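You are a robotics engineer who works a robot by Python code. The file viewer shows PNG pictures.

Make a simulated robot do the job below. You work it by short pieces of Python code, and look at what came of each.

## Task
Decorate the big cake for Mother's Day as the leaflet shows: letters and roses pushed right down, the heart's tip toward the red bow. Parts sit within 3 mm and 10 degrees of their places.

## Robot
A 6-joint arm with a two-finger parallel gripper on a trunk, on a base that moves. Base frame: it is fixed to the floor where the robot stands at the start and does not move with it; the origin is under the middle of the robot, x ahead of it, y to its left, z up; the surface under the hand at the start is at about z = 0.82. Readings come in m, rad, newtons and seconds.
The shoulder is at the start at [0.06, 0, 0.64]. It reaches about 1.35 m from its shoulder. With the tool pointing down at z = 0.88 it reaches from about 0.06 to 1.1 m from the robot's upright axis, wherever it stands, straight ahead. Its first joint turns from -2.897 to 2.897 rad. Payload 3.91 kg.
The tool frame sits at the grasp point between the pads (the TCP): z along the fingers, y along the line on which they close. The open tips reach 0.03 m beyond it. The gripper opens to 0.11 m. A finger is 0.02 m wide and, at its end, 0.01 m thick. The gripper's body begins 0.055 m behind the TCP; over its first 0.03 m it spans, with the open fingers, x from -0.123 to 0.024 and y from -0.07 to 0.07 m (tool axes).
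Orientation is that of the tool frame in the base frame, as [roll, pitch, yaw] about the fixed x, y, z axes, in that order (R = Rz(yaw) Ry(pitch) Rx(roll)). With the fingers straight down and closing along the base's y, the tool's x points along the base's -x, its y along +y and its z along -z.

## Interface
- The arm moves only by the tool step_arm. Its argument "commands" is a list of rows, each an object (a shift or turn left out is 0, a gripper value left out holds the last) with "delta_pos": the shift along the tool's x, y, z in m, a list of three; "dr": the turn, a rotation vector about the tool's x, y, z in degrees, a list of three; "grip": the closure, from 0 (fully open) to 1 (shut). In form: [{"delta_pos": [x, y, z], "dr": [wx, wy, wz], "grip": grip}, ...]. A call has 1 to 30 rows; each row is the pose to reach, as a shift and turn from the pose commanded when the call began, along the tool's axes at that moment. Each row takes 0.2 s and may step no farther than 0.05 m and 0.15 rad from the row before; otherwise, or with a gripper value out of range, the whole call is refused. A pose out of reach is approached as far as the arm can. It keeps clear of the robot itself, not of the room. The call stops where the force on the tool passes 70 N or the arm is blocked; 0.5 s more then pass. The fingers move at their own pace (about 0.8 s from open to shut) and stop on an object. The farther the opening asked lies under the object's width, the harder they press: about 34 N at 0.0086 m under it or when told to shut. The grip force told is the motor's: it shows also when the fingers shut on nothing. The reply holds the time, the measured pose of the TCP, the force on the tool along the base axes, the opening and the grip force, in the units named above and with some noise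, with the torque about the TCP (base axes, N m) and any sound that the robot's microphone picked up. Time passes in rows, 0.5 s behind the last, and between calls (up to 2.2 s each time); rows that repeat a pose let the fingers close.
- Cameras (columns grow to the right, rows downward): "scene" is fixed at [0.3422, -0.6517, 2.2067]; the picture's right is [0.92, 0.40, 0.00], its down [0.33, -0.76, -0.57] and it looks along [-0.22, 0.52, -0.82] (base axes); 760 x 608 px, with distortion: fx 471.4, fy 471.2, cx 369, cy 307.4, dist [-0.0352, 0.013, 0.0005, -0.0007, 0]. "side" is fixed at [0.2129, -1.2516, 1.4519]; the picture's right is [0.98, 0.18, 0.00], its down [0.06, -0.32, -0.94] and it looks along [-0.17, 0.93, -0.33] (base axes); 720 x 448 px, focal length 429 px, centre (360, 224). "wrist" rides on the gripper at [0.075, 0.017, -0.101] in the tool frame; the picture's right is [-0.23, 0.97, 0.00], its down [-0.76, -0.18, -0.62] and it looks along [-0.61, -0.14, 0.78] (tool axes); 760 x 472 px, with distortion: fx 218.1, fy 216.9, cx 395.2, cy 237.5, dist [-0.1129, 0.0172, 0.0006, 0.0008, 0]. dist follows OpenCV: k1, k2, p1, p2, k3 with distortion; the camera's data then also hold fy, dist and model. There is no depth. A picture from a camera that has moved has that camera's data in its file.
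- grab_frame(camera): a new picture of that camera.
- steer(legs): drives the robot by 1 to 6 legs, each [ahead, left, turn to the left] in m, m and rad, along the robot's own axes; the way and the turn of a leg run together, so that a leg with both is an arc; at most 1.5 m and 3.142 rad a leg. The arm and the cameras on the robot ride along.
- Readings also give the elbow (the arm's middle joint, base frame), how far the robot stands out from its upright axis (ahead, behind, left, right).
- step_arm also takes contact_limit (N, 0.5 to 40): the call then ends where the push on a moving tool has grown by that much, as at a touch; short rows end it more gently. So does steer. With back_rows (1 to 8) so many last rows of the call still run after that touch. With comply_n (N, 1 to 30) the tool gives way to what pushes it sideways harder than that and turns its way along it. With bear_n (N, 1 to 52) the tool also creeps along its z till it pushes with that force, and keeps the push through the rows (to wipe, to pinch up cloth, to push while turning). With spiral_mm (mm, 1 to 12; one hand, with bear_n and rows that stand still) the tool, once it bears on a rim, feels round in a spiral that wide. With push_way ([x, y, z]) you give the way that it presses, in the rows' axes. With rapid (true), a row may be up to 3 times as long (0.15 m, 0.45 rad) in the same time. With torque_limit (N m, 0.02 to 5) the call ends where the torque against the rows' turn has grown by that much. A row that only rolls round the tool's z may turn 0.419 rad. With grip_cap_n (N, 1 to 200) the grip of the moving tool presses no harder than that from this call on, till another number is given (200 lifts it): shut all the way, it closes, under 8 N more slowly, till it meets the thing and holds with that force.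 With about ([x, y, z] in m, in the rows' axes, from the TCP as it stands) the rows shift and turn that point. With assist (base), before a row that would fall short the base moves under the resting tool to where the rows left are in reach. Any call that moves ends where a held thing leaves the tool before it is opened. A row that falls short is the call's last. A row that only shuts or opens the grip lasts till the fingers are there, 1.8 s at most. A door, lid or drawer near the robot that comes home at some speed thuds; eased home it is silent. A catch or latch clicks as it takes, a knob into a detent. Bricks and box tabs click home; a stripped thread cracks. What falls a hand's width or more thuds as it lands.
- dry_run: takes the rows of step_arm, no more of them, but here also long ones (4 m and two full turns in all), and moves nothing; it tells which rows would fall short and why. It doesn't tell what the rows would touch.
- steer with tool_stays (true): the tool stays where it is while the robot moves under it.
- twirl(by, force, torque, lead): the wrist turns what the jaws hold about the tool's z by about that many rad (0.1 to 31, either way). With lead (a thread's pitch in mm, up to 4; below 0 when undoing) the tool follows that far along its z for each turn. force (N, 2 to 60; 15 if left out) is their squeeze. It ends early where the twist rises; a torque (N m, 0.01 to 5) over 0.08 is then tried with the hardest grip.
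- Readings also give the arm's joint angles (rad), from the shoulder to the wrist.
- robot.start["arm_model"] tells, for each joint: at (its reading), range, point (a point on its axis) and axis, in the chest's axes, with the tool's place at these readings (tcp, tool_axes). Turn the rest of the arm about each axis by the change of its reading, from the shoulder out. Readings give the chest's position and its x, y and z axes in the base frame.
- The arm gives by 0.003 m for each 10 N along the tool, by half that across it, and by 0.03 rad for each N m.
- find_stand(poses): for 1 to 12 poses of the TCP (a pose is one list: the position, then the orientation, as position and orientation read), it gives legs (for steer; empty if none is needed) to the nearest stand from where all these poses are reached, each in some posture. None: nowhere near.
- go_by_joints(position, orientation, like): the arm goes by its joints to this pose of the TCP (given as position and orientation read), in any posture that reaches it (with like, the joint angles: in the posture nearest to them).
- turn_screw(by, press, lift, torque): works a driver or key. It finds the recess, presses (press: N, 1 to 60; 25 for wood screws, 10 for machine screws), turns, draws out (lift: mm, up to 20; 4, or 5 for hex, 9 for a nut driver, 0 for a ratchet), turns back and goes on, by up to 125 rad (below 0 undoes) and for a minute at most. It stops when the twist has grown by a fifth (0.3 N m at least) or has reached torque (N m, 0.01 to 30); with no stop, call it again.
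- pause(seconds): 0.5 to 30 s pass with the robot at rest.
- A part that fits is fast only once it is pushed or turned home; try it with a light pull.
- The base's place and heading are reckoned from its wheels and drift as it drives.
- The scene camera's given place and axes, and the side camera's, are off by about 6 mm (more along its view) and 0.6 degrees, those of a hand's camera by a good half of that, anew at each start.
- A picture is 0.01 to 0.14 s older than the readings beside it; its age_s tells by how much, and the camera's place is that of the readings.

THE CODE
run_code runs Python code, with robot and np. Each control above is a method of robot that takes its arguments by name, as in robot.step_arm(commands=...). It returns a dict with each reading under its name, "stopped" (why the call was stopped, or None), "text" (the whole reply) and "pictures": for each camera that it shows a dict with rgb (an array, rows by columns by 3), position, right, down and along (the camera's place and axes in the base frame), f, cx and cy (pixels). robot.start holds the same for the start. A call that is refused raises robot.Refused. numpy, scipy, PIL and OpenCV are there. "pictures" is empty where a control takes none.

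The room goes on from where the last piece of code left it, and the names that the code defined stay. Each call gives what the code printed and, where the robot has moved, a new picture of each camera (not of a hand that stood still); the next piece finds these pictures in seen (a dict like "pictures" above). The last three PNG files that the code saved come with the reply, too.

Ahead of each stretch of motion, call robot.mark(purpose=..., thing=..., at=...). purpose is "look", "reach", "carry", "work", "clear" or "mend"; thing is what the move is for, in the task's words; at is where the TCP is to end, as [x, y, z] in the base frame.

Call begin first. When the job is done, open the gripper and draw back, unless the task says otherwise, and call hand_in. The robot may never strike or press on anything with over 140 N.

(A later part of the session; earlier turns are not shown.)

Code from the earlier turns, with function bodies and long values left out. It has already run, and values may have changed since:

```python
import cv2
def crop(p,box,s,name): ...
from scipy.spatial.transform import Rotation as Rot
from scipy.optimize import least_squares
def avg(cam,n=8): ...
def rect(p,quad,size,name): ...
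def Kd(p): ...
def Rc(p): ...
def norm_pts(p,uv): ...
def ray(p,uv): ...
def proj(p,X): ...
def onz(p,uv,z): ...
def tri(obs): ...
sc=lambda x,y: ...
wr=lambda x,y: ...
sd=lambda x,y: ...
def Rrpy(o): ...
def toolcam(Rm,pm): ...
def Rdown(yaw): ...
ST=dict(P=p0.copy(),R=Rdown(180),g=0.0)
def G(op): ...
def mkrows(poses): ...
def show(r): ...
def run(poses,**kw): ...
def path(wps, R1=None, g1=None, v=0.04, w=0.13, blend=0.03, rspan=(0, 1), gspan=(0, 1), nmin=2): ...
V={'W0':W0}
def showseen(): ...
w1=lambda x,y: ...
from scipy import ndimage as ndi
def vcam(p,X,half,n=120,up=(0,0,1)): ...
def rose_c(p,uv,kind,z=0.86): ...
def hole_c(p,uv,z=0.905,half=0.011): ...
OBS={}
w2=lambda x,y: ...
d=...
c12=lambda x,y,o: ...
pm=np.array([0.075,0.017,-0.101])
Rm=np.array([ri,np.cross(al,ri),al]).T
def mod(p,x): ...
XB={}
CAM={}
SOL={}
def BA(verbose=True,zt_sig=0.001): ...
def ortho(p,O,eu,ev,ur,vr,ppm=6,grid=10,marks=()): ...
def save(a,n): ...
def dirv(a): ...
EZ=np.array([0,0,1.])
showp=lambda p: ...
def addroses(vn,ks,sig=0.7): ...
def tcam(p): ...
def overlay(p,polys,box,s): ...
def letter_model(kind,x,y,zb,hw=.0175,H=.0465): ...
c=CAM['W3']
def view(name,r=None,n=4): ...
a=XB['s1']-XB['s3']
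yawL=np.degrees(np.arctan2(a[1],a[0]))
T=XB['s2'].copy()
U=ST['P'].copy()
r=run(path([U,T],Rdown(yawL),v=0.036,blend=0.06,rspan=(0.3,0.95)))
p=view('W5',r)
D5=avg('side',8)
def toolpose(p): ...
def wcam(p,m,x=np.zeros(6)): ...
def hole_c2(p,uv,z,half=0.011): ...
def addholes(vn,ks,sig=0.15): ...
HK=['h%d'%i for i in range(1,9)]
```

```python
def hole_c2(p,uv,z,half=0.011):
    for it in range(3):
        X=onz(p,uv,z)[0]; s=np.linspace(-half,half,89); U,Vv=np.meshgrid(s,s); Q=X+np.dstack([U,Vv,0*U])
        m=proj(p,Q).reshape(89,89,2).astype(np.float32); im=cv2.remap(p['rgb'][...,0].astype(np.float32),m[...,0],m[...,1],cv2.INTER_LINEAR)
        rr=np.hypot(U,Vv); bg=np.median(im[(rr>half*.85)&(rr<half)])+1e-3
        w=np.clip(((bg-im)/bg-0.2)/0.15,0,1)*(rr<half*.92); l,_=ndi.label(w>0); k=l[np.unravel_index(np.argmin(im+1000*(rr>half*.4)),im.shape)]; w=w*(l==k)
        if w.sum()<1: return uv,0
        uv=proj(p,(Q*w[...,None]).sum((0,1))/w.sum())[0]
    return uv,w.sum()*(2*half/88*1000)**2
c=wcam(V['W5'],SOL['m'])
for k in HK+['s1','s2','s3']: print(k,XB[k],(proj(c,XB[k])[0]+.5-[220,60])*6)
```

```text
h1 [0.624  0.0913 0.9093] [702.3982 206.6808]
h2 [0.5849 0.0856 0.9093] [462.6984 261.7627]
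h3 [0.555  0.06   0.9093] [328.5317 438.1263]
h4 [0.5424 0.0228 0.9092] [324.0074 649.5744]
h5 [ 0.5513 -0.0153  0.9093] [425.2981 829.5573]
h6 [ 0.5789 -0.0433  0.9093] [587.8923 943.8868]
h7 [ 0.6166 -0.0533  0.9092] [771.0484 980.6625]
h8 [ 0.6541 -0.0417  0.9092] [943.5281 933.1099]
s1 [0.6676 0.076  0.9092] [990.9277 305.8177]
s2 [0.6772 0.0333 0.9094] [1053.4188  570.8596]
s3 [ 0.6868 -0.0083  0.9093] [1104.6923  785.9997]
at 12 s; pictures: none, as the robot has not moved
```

```python
addholes('W5',HK[:7]+['s1','s2'])
addroses('W4',['R3','Y2','P1','Y3'])
BA()
def circ():
    H=np.array([XB[k] for k in HK]); s=least_squares(lambda x:np.hypot(*(H[:,:2]-x[:2]).T)-x[2],[.61,.02,.07]); C=np.r_[s.x[:2],H[:,2].mean()]
    ang=np.degrees(np.arctan2(*(H[:,:2]-C[:2]).T[::-1]))%360; print('centre',C,s.x[2],np.round(s.fun*1000,2),np.round(ang,1),ang.mean()); return C,ang.mean()
CC,bowA=circ()
for k in ('s1','s2','s3'): print(k,(XB[k]-CC)@dirv(bowA+90),(XB[k]-CC)@dirv(bowA+180))
save(ortho(CAM['W5'],CC,dirv(bowA+90),dirv(bowA+180),(-110,110),(-140,110),5,marks=[XB[k] for k in HK+['s1','s2','s3']]),'a.png')
crop(V['W5'],(480,0,660,120),6,'b.png')
c=CAM['W5']; d=dict(CAM['D']); d['rgb']=D5['rgb']
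save(np.hstack([ortho(d,c['tP'],c['tR'][:,1],EZ,(-40,40),(-100,0),10),overlay(tcam(V['W5']),letter_model('O',0,0,.0467),(350,155,440,255),10)]),'c.png')
```

```text
h1 [-1.4  0.8] 85  | h2 [-0.8  0.9] 87  | h3 [-0.9  0.5] 87  | h4 [-0.7  0.3] 88  | h5 [-0.9  0.2] 87  | h6 [-0.9  0.4] 87  | h7 [-0.9  0. ] 88  | s1 [-1.3  1. ] 126  | s2 [-1.3  0.1] 128  | 
R3 [-0.3 -2.4] 24.9 | Y2 [-0.3 -2.6] 25.3 | P1 [-0.3 -2.2] 24.7 | Y3 [-0.2 -2.2] 24.8 | cost 30.264780753511694 186
S [-0.0042  0.0053 -0.0088  0.0063 -0.      0.0014] D [-0.0017 -0.008  -0.002   0.0017  0.0071 -0.003 ]
mount [-0.0049 -0.0012 -0.0018 -0.0045 -0.0015 -0.0019] [0.0004 0.0003 0.001  0.0018 0.0021 0.0016] [0.0093 0.0299]
W0 [-0.0002  0.0001 -0.0001  0.0002  0.0012 -0.0001]
W1 [ 0.      0.0002  0.0001  0.0006 -0.0007 -0.0006]
W2 [-0.      0.     -0.0002 -0.0006 -0.      0.0001]
W3 [-0.0003  0.0001 -0.0002  0.0001 -0.     -0.0003]
W4 [ 0.0003 -0.0005  0.0004 -0.0006  0.0002  0.0007]
W5 [ 0.0002  0.0001 -0.      0.     -0.0004 -0.    ]
blkA [0.3788 0.3099 0.8514] [0.0007 0.0008 0.0014] W0[-0.3  0.4] W1[ 0.2 -0. ] W2[ 0.  -0.2] S[-1.   0.2] D[-0.5  0.4]
blkB [0.5662 0.4749 0.8511] [0.0005 0.0004 0.0014] W0[0.5 0.5] W1[ 0.3 -0.5] W2[-0.2  0.3] W3[-0.1  0.1] S[ 0.5 -0.3]
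blkC [0.7073 0.3136 0.8512] [0.0011 0.001  0.0014] W0[ 0.1 -0.2] W1[-0.1  0.1] S[ 0.2 -0.1] D[-0.1 -0.1]
blkD [0.5206 0.1484 0.8512] [0.0011 0.0013 0.0014] W0[-0.3 -0.5] S[ 0.2 -0.4] D[0.8 0.1]
htip [0.6131 0.2672 0.8619] [0.0012 0.0011 0.0023] W0[ 0.3 -0.2] W1[-0.2 -0. ] S[0.5 0.1]
h2 [0.584  0.0852 0.9087] [0.0005 0.0006 0.0012] W0[-0.  0.] W5[-0. -0.] S[0.  0.1] D[-0.   0.1]
h3 [0.554  0.0599 0.9088] [0.0005 0.0006 0.0012] W0[-0. -0.] W5[ 0. -0.] S[-0.  0.] D[-0.1 -0. ]
h4 [0.5414 0.0227 0.9087] [0.0006 0.0006 0.0012] W0[0. 0.] W5[-0.  0.] S[0. 0.] D[-0.1 -0.1]
h5 [ 0.5502 -0.0154  0.9087] [0.0006 0.0007 0.0012] W0[0. 0.] W5[0. 0.] S[ 0.1 -0.1] D[-0.2  0.1]
h6 [ 0.5777 -0.0436  0.9088] [0.0006 0.0007 0.0013] W0[-0.1  0. ] W5[ 0. -0.] S[0.1 0. ] D[-0.2  0.1]
h7 [ 0.6156 -0.0534  0.9086] [0.0006 0.0008 0.0013] W0[0.1 0. ] W5[-0.  0.] S[-0.  -0.1] D[ 0.1 -0. ]
h8 [ 0.653  -0.0419  0.9086] [0.0007 0.0009 0.0013] W0[0.  0.1] S[-0. -0.] D[ 0.  -0.1]
h1 [0.6229 0.091  0.9088] [0.0005 0.0006 0.0013] W5[ 0. -0.] S[-0.1 -0. ]
s1 [0.6667 0.0753 0.9087] [0.0005 0.0006 0.0013] W5[-0. -0.] S[-0.1  0.1] D[ 0.3 -0. ]
s2 [0.6762 0.0333 0.9087] [0.0005 0.0006 0.0013] W5[0. 0.] S[ 0.  -0.1] D[-0.   0.2]
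s3 [ 0.6857 -0.0087  0.9087] [0.0008 0.001  0.0013] S[-0.1 -0. ] D[0.2 0. ]
Y1 [0.42   0.3088 0.8645] [0.0006 0.0007 0.0012] W0[ 0.  -0.1] W1[-0.  0.] S[0.1 0.1]
Y2 [0.4651 0.3478 0.8645] [0.0005 0.0005 0.0012] W0[ 0.  -0.2] W1[-0.   0.1] W2[ 0.1 -0.1] W3[-0.1 -0.2] W4[0.1 0.4] S[ 0.  -0.1]
R3 [0.5102 0.388  0.8646] [0.0004 0.0005 0.0012] W0[-0.2  0.2] W1[-0.2  0.1] W2[ 0.1 -0.3] W3[ 0.1 -0.5] W4[0.1 0.2] S[-0.3  0.1]
Y3 [0.5445 0.3476 0.8644] [0.0005 0.0006 0.0012] W0[ 0. -0.] W1[ 0.2 -0. ] W4[-0.1  0.3] S[-0.1  0.1] D[-0.1 -0.2]
R1 [0.4553 0.2686 0.8645] [0.0005 0.0007 0.0012] W0[ 0.1 -0.1] W1[ 0. -0.] W2[0.1 0.2] S[-0.  0.] D[-0.1 -0. ]
P1 [0.5    0.3087 0.8644] [0.0005 0.0006 0.0012] W0[ 0.1 -0.2] W1[-0.2 -0.1] W2[-0.  -0.1] W3[-0.   0.1] W4[0.  0.4] S[0.2 0.2] D[ 0.1 -0.1]
R2 [0.4902 0.229  0.8644] [0.0006 0.0007 0.0012] W0[ 0.1 -0.2] W1[-0.1  0.1] W2[-0.2  0. ] S[0.1 0.1] D[ 0.2 -0. ]
Y4 [0.5348 0.2687 0.8645] [0.0006 0.0007 0.0012] W0[-0.  -0.1] W2[0.2 0.1] S[-0.1  0. ] D[-0.  -0.1]
P2 [0.526  0.1884 0.8645] [0.0007 0.0008 0.0012] W0[ 0.  -0.2] S[0.1 0.2] D[ 0.1 -0.2]
R4 [0.5706 0.2271 0.8645] [0.0008 0.0008 0.0012] W0[ 0.1 -0. ] S[-0.1  0.1]
pole [0.5186 0.5027 0.9681] [0.0004 0.0005 0.0019] W0[-0.6  0.4] W1[-0.  -0.1] W2[ 0. -0.]
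disc [0.6657 0.6149 0.8321] [0.0013 0.0014 0.0025] W1[0.2 0.5] W2[-0.3 -0.2] S[ 0.2 -0.2] D[-0.2  0.2]
leafBL [0.6925 0.4632 0.8213] [0.0017 0.0007 0.0029] W0[ 0.1 -0.5] W1[ 0.1 -0. ] W2[0.1 0.3] S[-0.2  0.1]
[[-0.1 -0.4  0.4  0.2  0.5  0.2 -0.   0.4 -0.6 -0.9]
 [-0.2 -0.3  0.3  0.3  0.   0.1 -0.4 -0.  -0.   0.3]]
centre [0.6139 0.0191 0.9087] 0.07249894065249446 [-0.04  0.03 -0.02  0.09 -0.06 -0.06  0.04  0.02] [ 82.8 114.3 145.8 177.2 208.5 240.  271.3 302.7] 192.82207142923167
s1 -0.04304655569261196 0.0639366396212188
s2 2.2581101054049422e-05 0.06386802038012321
s3 0.04304723372716846 0.06388271014728941
at 12 s; pictures: a.png, b.png, c.png
```

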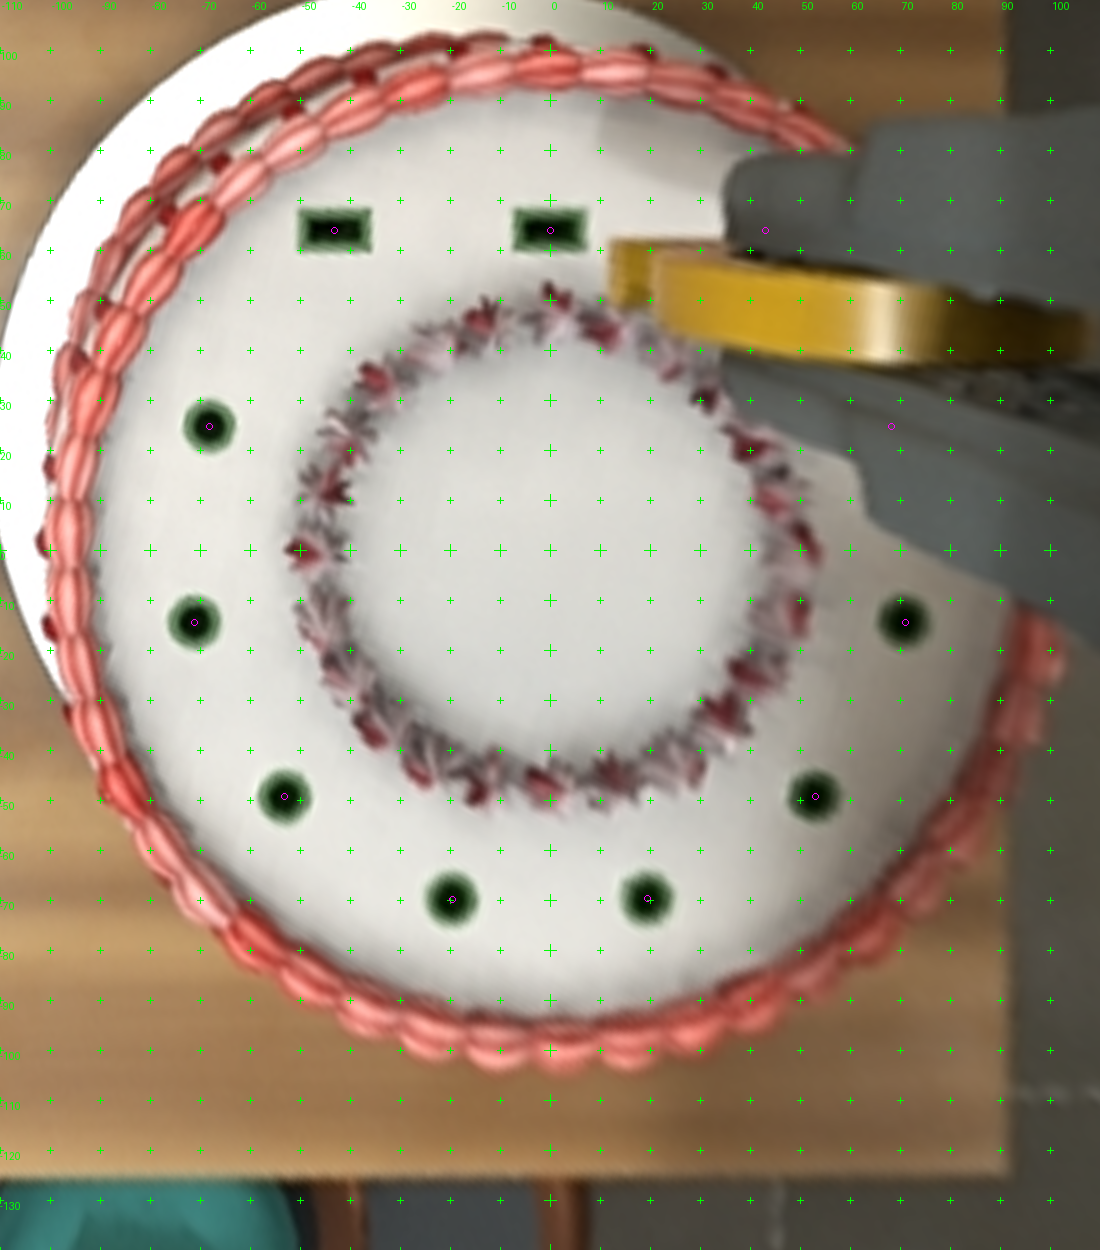

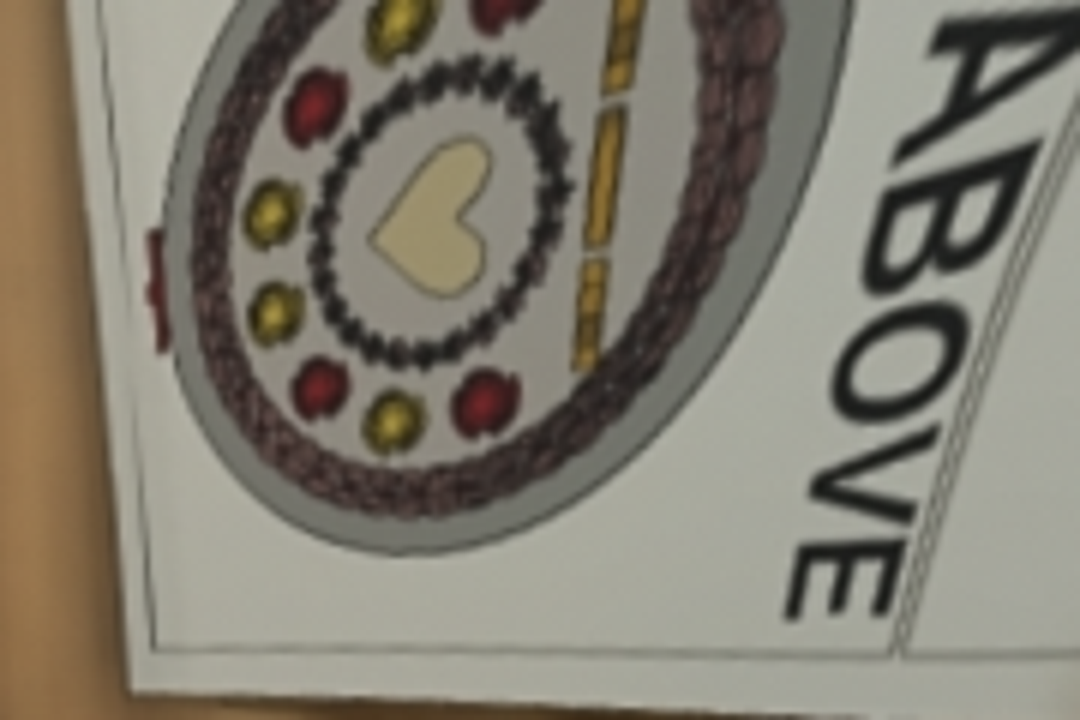

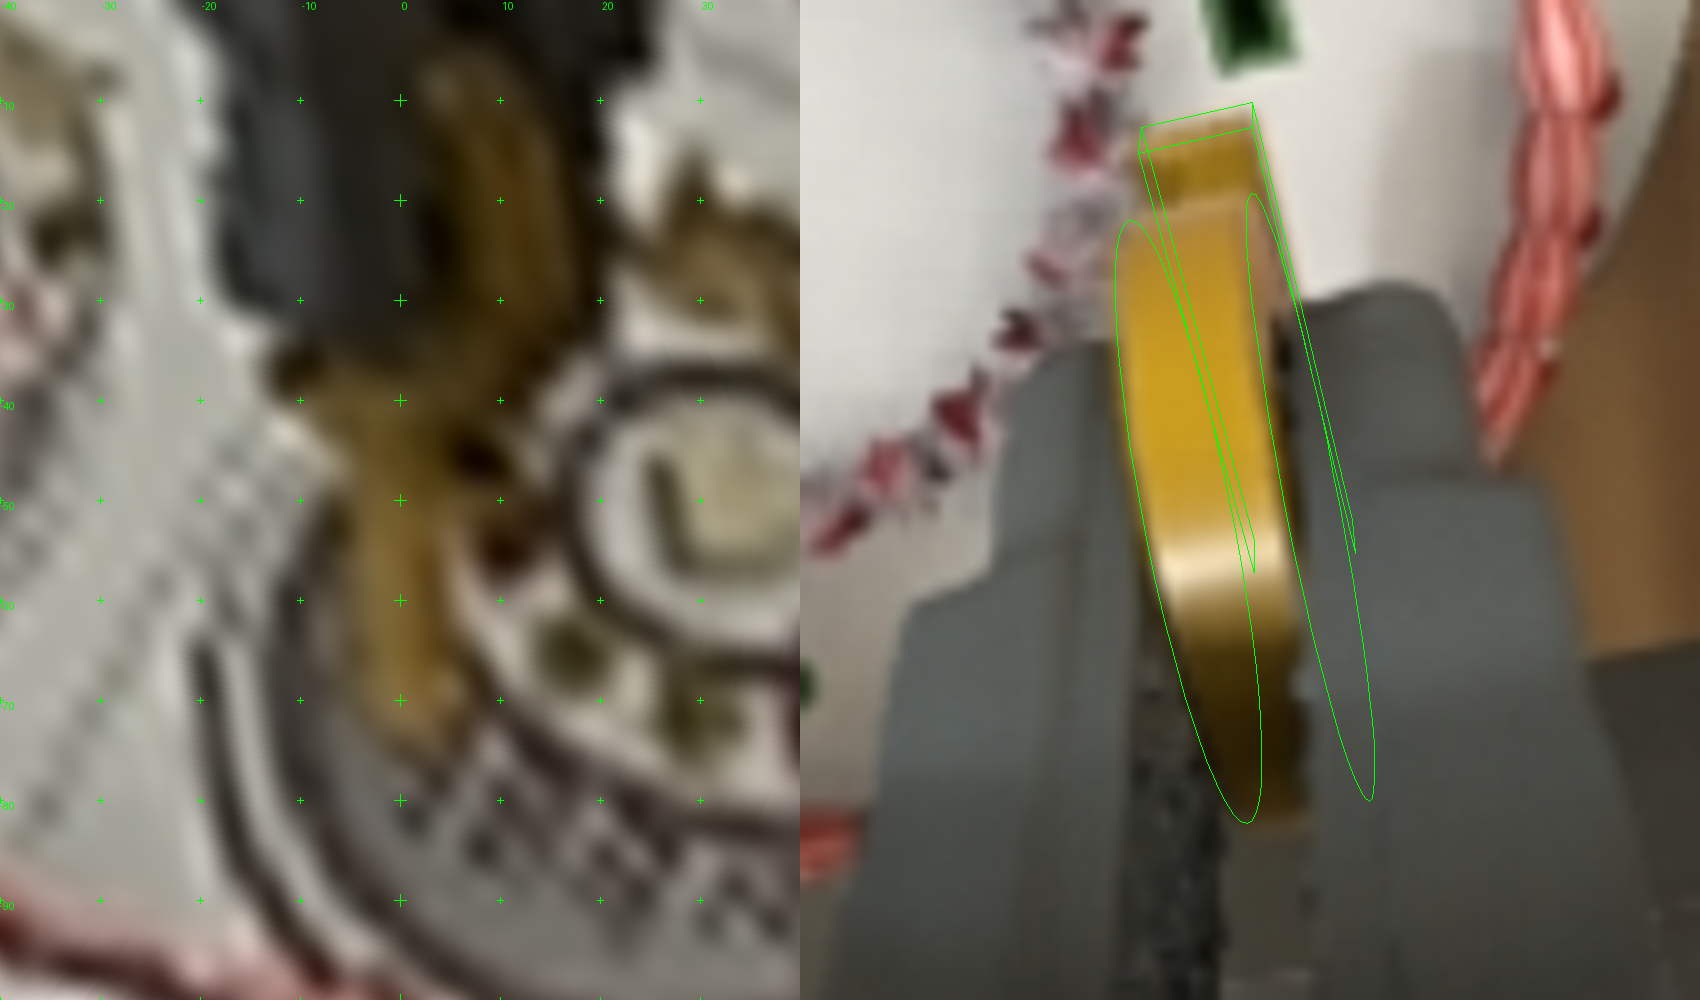

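```python
yawL=bowA-90
inh=np.array([-.0005,-.0001,0])
T=XB['s2']+EZ*0.079-Rdown(yawL)@inh
r=run(path([T],Rdown(yawL),v=0.018))
p=view('W6',r)
addholes('W6',HK[:6]+['s1'])
BA(False); c=CAM['W6']; print(c['tP'],ST['P'],XB['s2'],'slot in tool',c['tR'].T@(XB['s2']-c['tP']),np.degrees(Rot.from_matrix(c['tR']@ST['R'].T).as_rotvec()))
crop(avg('side',4),(540,190,630,290),10,'b.png')
```

```text
t 12.7 stop None pos [0.6753, 0.0332, 0.9884] d_mm [-0.9 -0.6  0.7] drot [ 0.16  0.07 -0.09] F [0.2, 0.0, -0.1] T [0.0, 0.0, -0.01] op 0.0079 gf 20.7 {}
now [0.6755 0.0337 0.9882] [-0.7 -0.1  0.5] [ 0.15  0.07 -0.09]
h1 [-0.3 -0.9] 89  | h2 [-0.4 -0.9] 90  | h3 [-0.5 -0.6] 90  | h4 [-0.5 -0.4] 90  | h5 [-0.3 -0.1] 90  | h6 [-0.2 -0.3] 89  | s1 [ 0.2 -0.8] 128  | 
cost 31.630776891247514 200
S [-0.0043  0.0062 -0.009   0.006  -0.0004  0.0017] D [-0.0015 -0.0073 -0.0017  0.0015  0.0068 -0.0029]
mount [-0.0049 -0.0013 -0.0018 -0.0047 -0.0016 -0.0022] [0.0004 0.0003 0.001  0.0018 0.0021 0.0015] [0.0093 0.0299]
[0.6754 0.0334 0.9879] [0.6762 0.0338 0.9877] [0.6762 0.0336 0.909 ] slot in tool [-0.0001  0.0009  0.0789] [ 0.1373  0.0473 -0.0901]
at 13 s; pictures: scene, wrist, side, b.png
```

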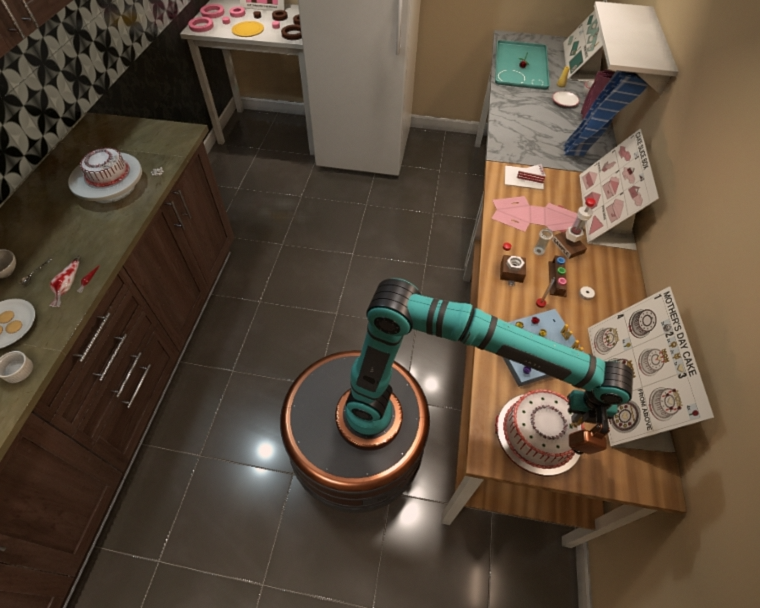

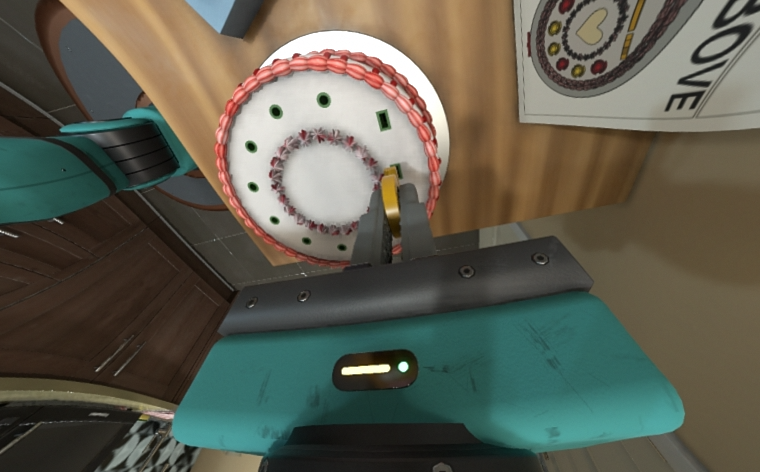

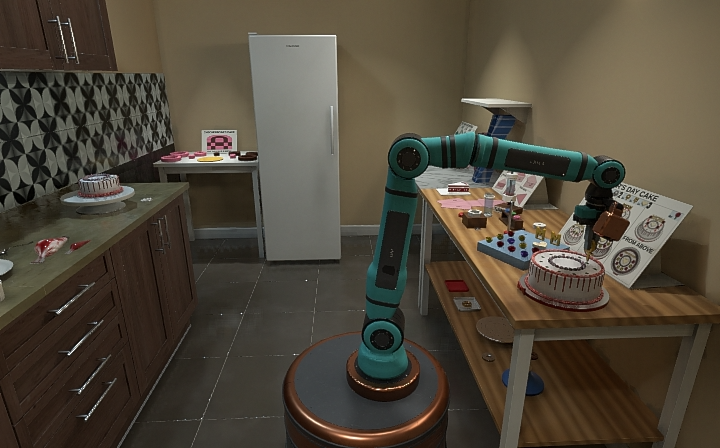

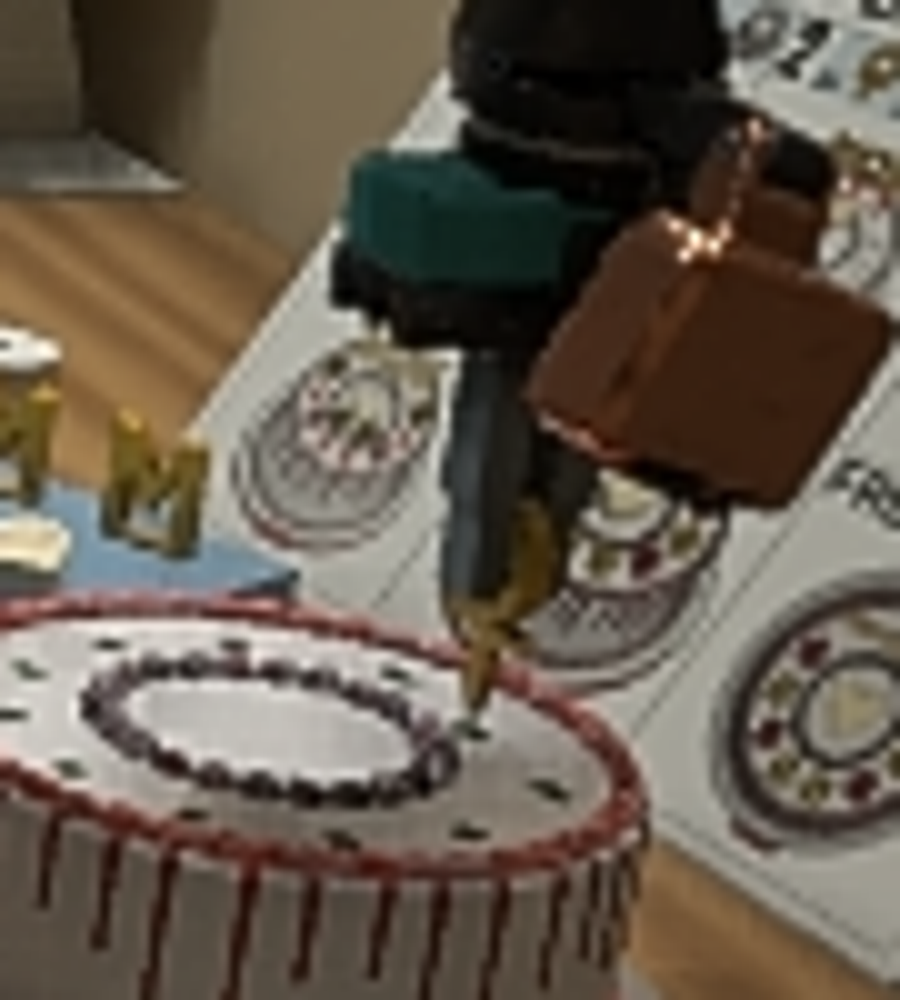

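```python
def push(dxy,dz,lim=8,step=0.003,hold=2):
    P0=ST['P'].copy(); d=ST['R']@np.array([dxy[0],dxy[1],0]); n=int(np.ceil(dz/step))
    poses=[(P0+d-EZ*dz*i/n,ST['R'],ST['g']) for i in range(1,n+1)]
    return run(poses+[poses[-1]]*hold,contact_limit=lim)
robot.mark(purpose='work',thing='letter O',at=(XB['s2']+EZ*.046).tolist())
r=push((.0003,.0007),0.0335)
p=view('W7',r)
addholes('W7',HK[:6]+['s1'])
BA(False); c=CAM['W7']; print(c['tP'],ST['P'],'slot in tool',c['tR'].T@(XB['s2']-c['tP']))
crop(avg('side',4),(540,190,630,290),10,'b.png')
save(overlay(tcam(p),letter_model('O',0,0,.0467),(350,155,440,255),10),'a.png')
```

```text
t 15.6 stop None pos [0.6752, 0.0331, 0.9539] d_mm [-1.6 -1.2 -0.3] drot [ 0.18  0.   -0.09] F [0.5, -0.5, -0.1] T [0.02, -0.05, -0.01] op 0.0079 gf 20.7 {'mean force': [0.99, 0.57, 0.42]}
now [0.6756 0.0332 0.9542] [-1.2 -1.  -0.1] [ 0.12 -0.01 -0.04]
h1 [-0.   1.2] 89  | h2 [0.2 1.1] 90  | h3 [0.5 0.8] 90  | h4 [0.5 0.5] 89  | h5 [0.5 0.5] 91  | h6 [ 0.2 -0. ] 90  | s1 [-0.4  1. ] 127  | 
cost 33.55713315556607 214
S [-0.0043  0.0055 -0.0088  0.0062 -0.0002  0.0014] D [-0.0018 -0.0078 -0.002   0.0017  0.007  -0.003 ]
mount [-0.0049 -0.0012 -0.0018 -0.0045 -0.0019 -0.0018] [0.0004 0.0003 0.001  0.0017 0.002  0.0015] [0.0093 0.0299]
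[0.6757 0.0336 0.9544] [0.6768 0.0343 0.9542] slot in tool [-0.0004  0.0004  0.0456]
at 16 s; pictures: scene, wrist, side, b.png, a.png
```

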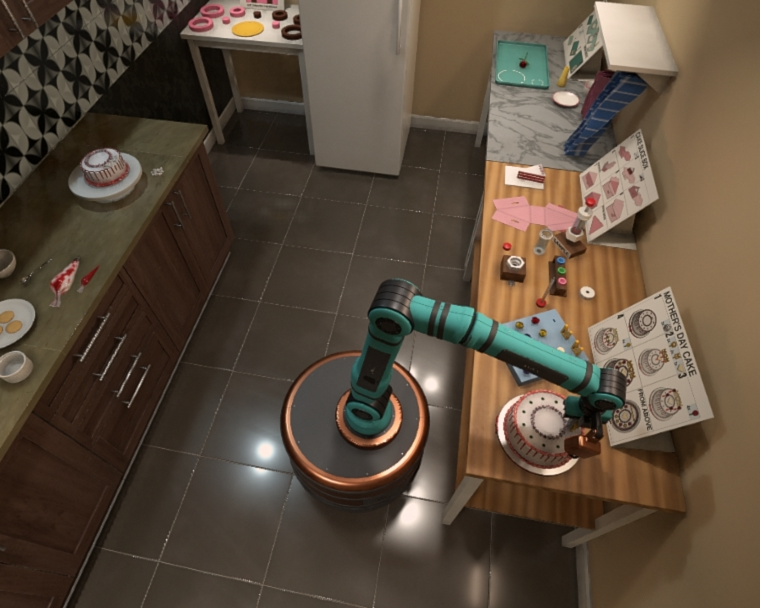

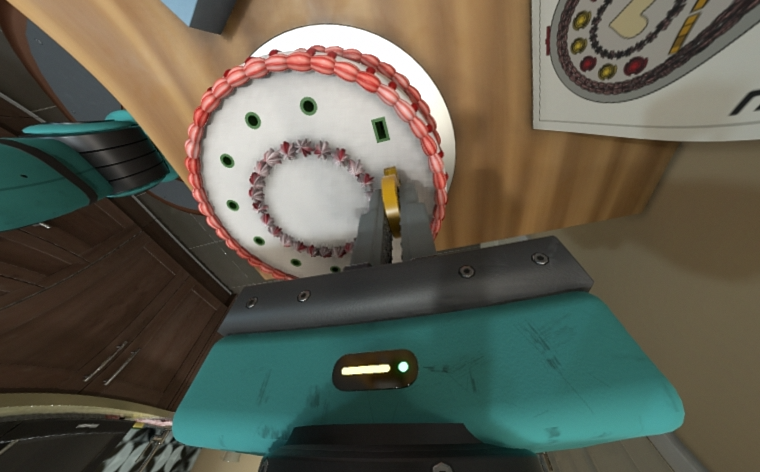

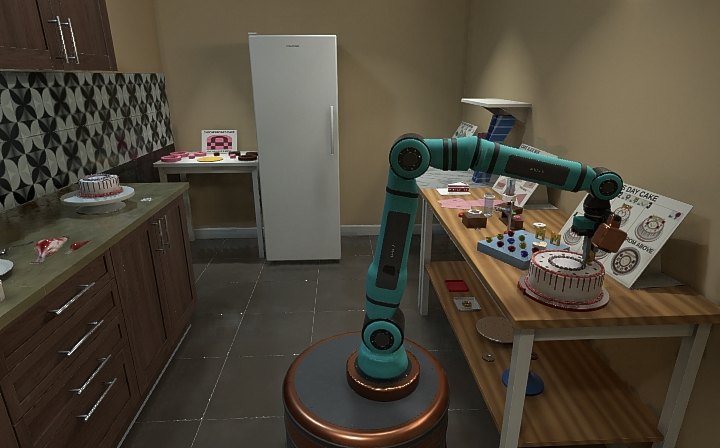

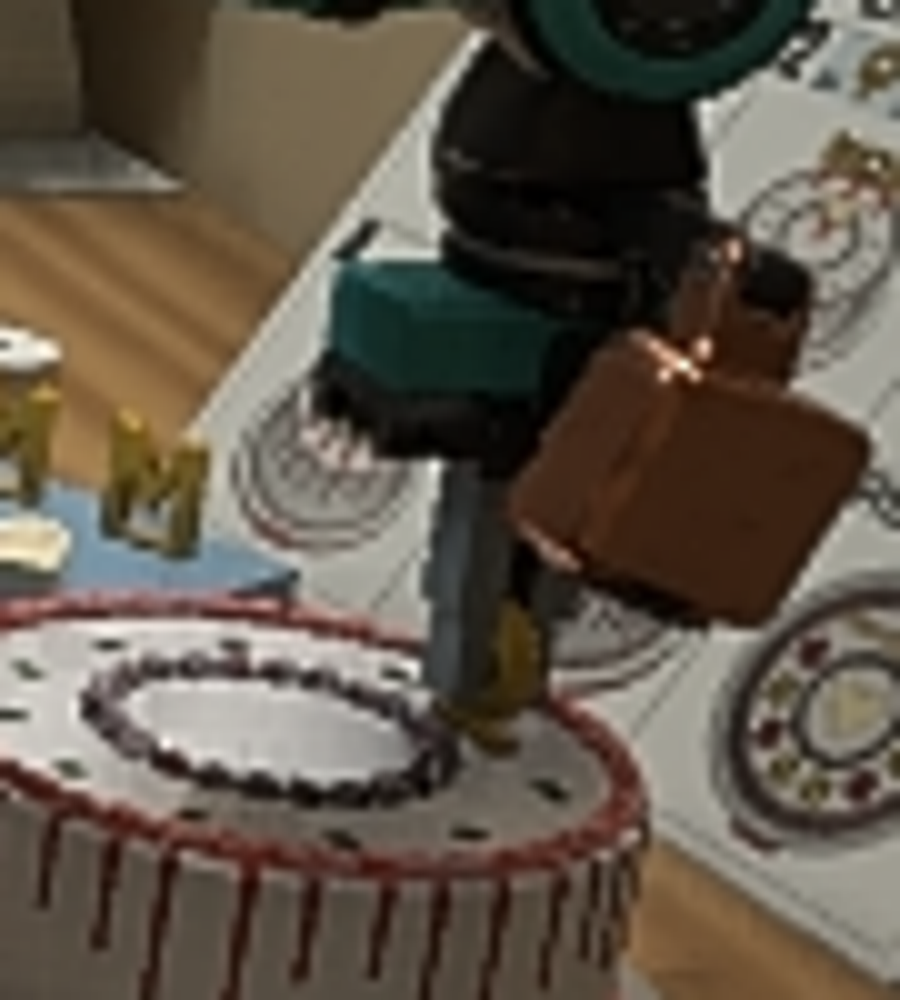

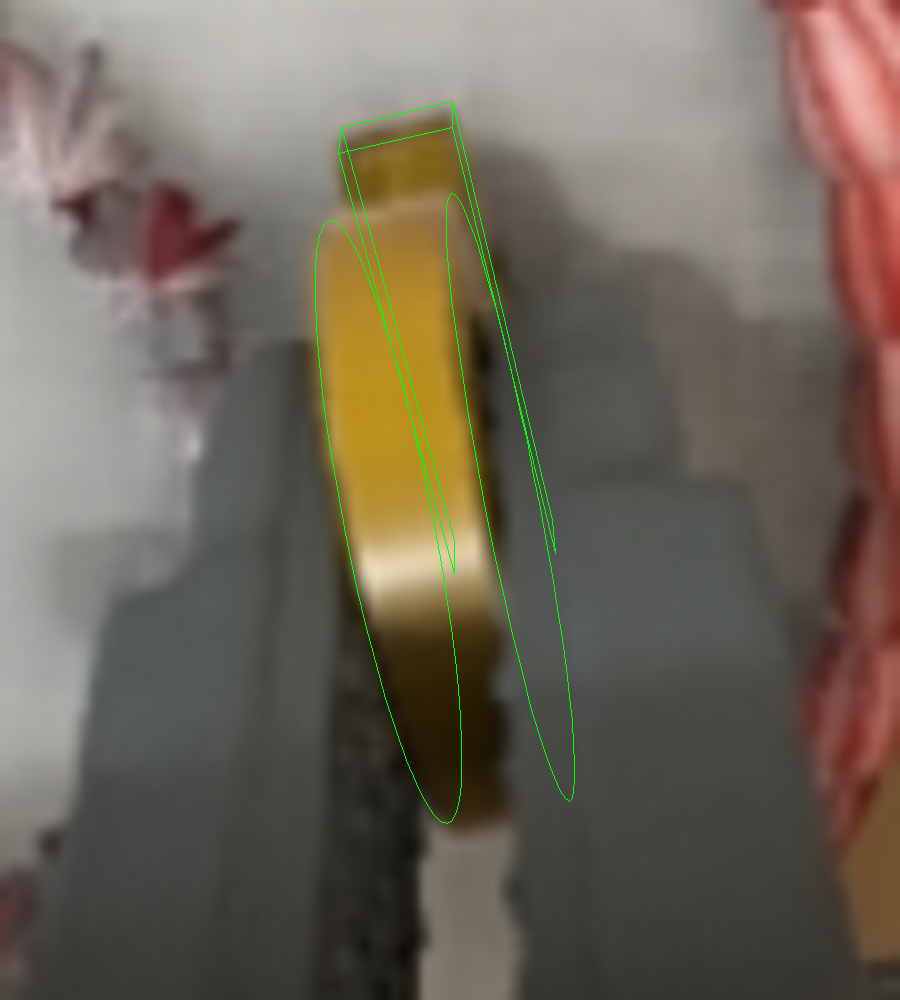

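```python
r=push((-.0002,-.0004),0.006,lim=5,step=.001)
p=view('W8',r)
addholes('W8',HK[:6]+['s1'])
BA(False); c=CAM['W8']; print(c['tP'],ST['P'],'slot in tool',c['tR'].T@(XB['s2']-c['tP']))
save(overlay(tcam(p),letter_model('O',0,0,.0467),(350,155,440,255),10),'a.png')
```

```text
t 17.4 stop None pos [0.6753, 0.034, 0.9509] d_mm [-1.1  0.   2.7] drot [ 0.14 -0.12 -0.09] F [1.8, 0.3, 2.9] T [0.0, -0.06, 0.01] op 0.008 gf 21.0 {'mean force': [0.41, -0.25, 8.37]}
now [0.6758 0.0339 0.9514] [-0.7 -0.   3.1] [ 0.07 -0.15 -0.12]
h1 [ 1.6 -0.8] 86  | h2 [ 2.2 -1.1] 87  | h3 [ 2.3 -1.6] 87  | h4 [ 1.8 -1.9] 86  | h5 [ 1.2 -1.9] 87  | h6 [ 0.9 -2.2] 88  | s1 [ 0.5 -1.1] 123 REJ | 
cost 40.2907870022607 226
S [-0.0043  0.0049 -0.0087  0.0065  0.      0.0013] D [-0.0018 -0.0085 -0.0025  0.0022  0.0075 -0.0032]
mount [-0.0049 -0.0013 -0.0018 -0.0049 -0.0017 -0.0019] [0.0004 0.0003 0.001  0.0017 0.002  0.0014] [0.0093 0.0299]
[0.6757 0.0338 0.9535] [0.6764 0.034  0.9482] slot in tool [-0.0006  0.0004  0.045 ]
at 17 s; pictures: scene, wrist, side, a.png
```

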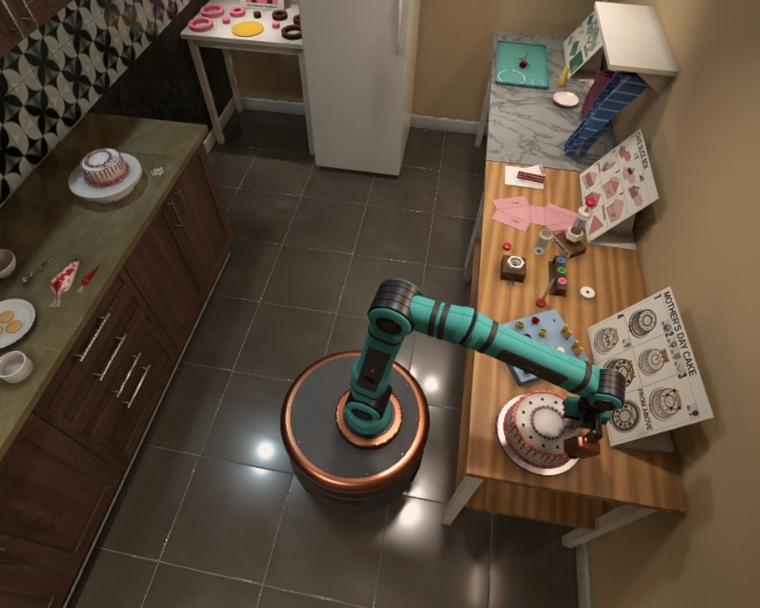

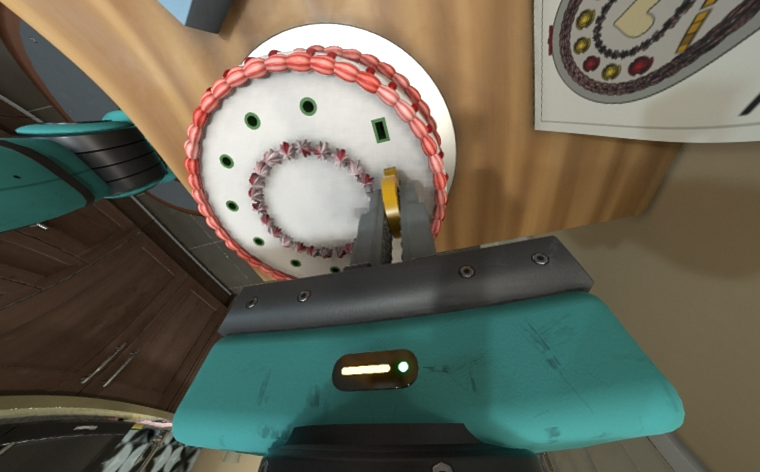

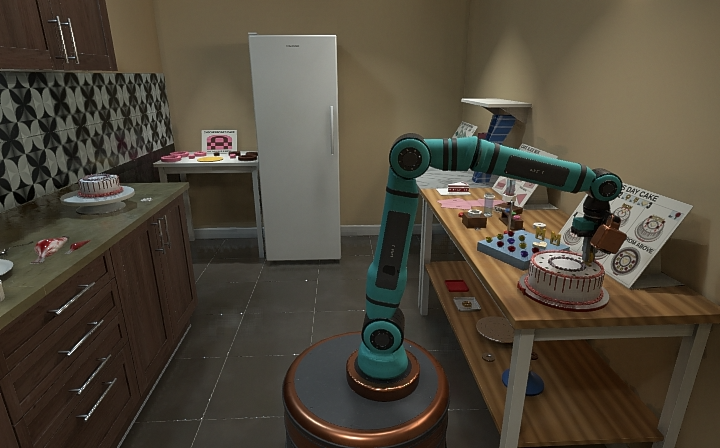

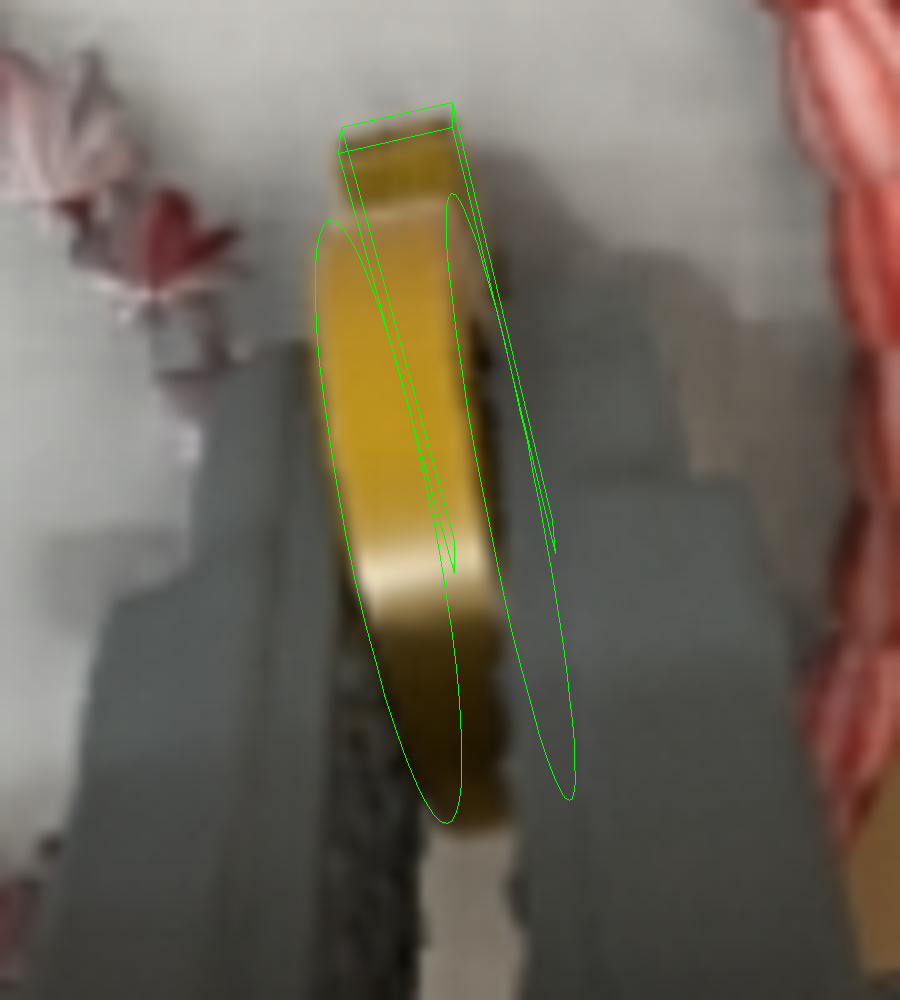

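```python
for k in list(OBS):
    if k[0]=='W8': del OBS[k]
BA(False); CC,bowA=circ()
def loc(p,ks,prior=.002,verbose=True):
    c=wcam(p,SOL['m']); us=[];Xs=[];sg=[]
    for k in ks:
        u=proj(c,XB[k])[0]
        if not(8<u[0]<752 and 8<u[1]<300): continue
        if k[0] in 'hs':
            cc,ar=hole_c2(c,u,XB[k][2],.011 if k[0]=='s' else .009); ok=(81<ar<96 if k[0]=='h' else 118<ar<138); s_=.15
        else:
            cc,dia=rose_c(c,u,k[0],XB[k][2]); ok=.0225<dia<.0263; s_=.4
        if ok and np.linalg.norm(cc-u)<5: us.append(cc);Xs.append(XB[k]);sg.append(s_); print(k,end=' ')
    if not us: print('no marks'); return c
    f=lambda x:np.r_[((proj(wcam(p,SOL['m'],x),Xs)-us)/np.array(sg)[:,None]).ravel(),x[:3]/prior,x[3:]/.0018]
    s=least_squares(f,np.zeros(6),x_scale=.001,loss='soft_l1',f_scale=2); c=wcam(p,SOL['m'],s.x)
    print('loc',c['tP'],'shift',np.round(s.x[:3]*1300,1),'vs cmd',np.round((c['tP']-p['cmd']['P'])*1000,1),'rms',round(float(np.sqrt(np.mean((proj(c,Xs)-us)**2))),2)); return c
c=loc(V['W7'],HK[:6]+['s1']); c=loc(V['W8'],HK[:6]+['s1'])
P0=ST['P'].copy()
r=run([(P0+EZ*z,ST['R'],1.0) for z in (.003,.0055,.007,.007,.007)])
p=view('W9',r); c=loc(p,HK[:6]+['s1'])
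save(overlay(tcam(p),letter_model('O',0,0,.0467),(350,155,440,255),10),'a.png')
```

```text
cost 33.55713315556524 214
S [-0.0043  0.0055 -0.0088  0.0062 -0.0002  0.0014] D [-0.0018 -0.0078 -0.002   0.0017  0.007  -0.003 ]
mount [-0.0049 -0.0012 -0.0018 -0.0045 -0.0019 -0.0018] [0.0004 0.0003 0.001  0.0017 0.002  0.0015] [0.0093 0.0299]
centre [0.6139 0.0192 0.9088] 0.07250732087036539 [-0.04  0.03 -0.03  0.09 -0.02 -0.11  0.05  0.03] [ 82.9 114.3 145.8 177.2 208.6 240.  271.3 302.6] 192.8385004936323
h1 h2 h3 h4 h5 h6 s1 loc [0.6757 0.0336 0.9545] shift [0.2 0.4 0.3] vs cmd [-1.  -0.6  0.3] rms 0.04
h1 h2 h3 h4 h5 h6 s1 loc [0.6756 0.0338 0.954 ] shift [-0.1 -0.1  2.6] vs cmd [-0.8 -0.1  5.8] rms 0.05
t 18.5 stop None pos [0.6747, 0.0329, 0.9552] d_mm [-1.7 -1.1 -0. ] drot [ 0.18  0.   -0.09] F [0.3, -0.3, 0.3] T [0.02, 0.01, -0.02] op 0.0077 gf 20.8 {'mean force': [0.6, -0.26, 0.15]}
now [0.6752 0.0336 0.9556] [-1.3 -0.4  0.3] [ 0.15  0.   -0.09]
h1 h2 h3 h4 h5 h6 s1 loc [0.6758 0.0339 0.9559] shift [0.6 0.3 0.3] vs cmd [-0.7 -0.1  0.7] rms 0.05
at 19 s; pictures: scene, wrist, side, a.png
```

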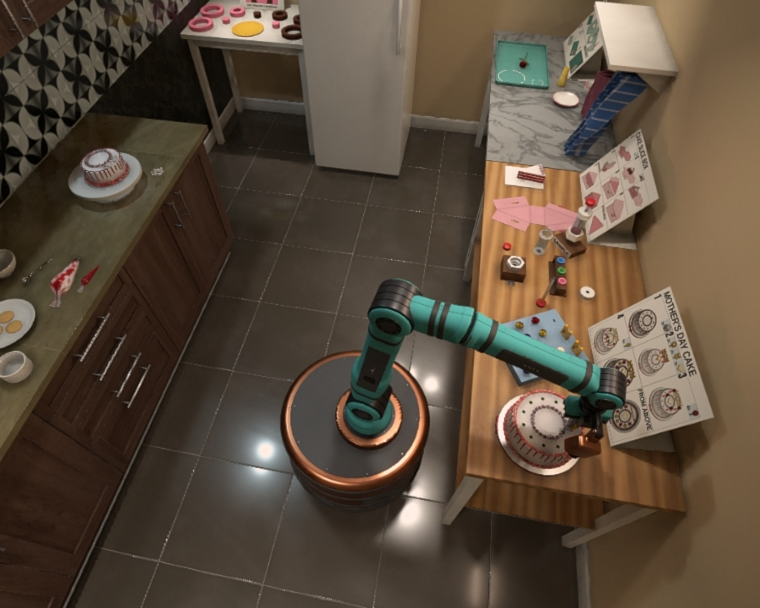

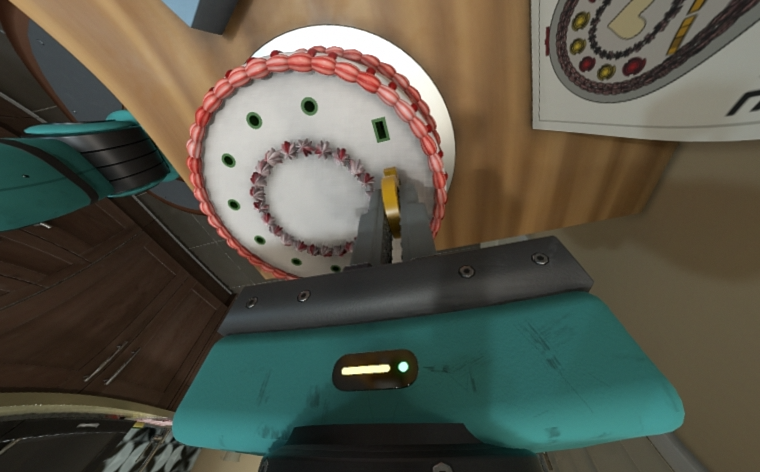

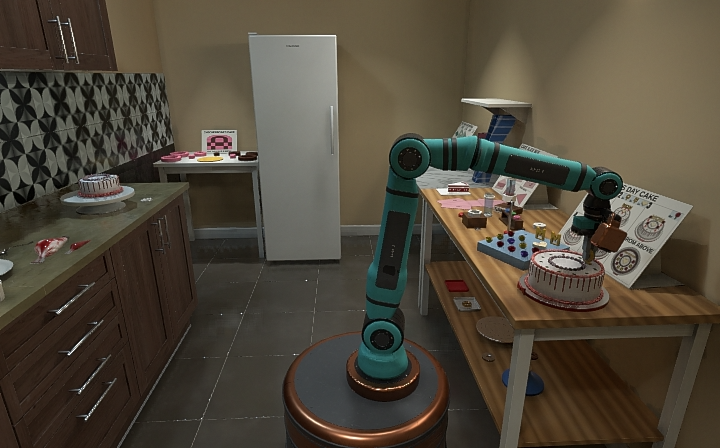

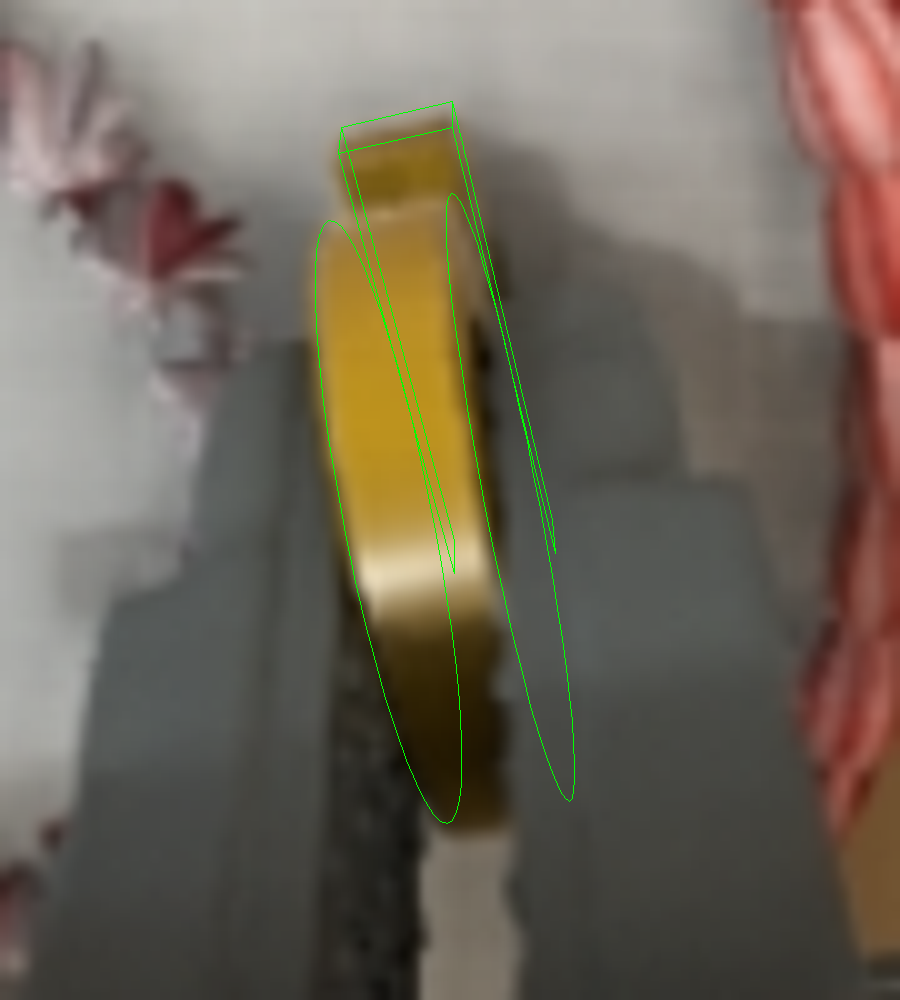

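```python
r=push((0,-.0002),0.0105,lim=16,step=.0025)
p=view('W10',r); c=loc(p,HK[:6]+['s1'])
save(np.hstack([overlay(tcam(V[k]),[],(370,155,420,200),14) for k in ('W9','W10')]),'a.png')
```

```text
t 20.2 stop None pos [0.6757, 0.0321, 0.9478] d_mm [-0.5 -1.8  3.1] drot [ 0.12 -0.01 -0.09] F [-3.7, -0.3, 12.9] T [-0.03, 0.08, 0.03] op 0.0078 gf 21.5 {'mean force': [-1.57, 0.34, 8.12]}
now [0.6756 0.0333 0.9477] [-0.7 -0.6  3. ] [ 0.11  0.05 -0.11]
h1 h2 h3 h4 h5 h6 s1 loc [0.6763 0.0343 0.952 ] shift [0.7 0.9 4.2] vs cmd [0.1 0.3 7.2] rms 0.06
at 20 s; pictures: scene, wrist, side, a.png
```

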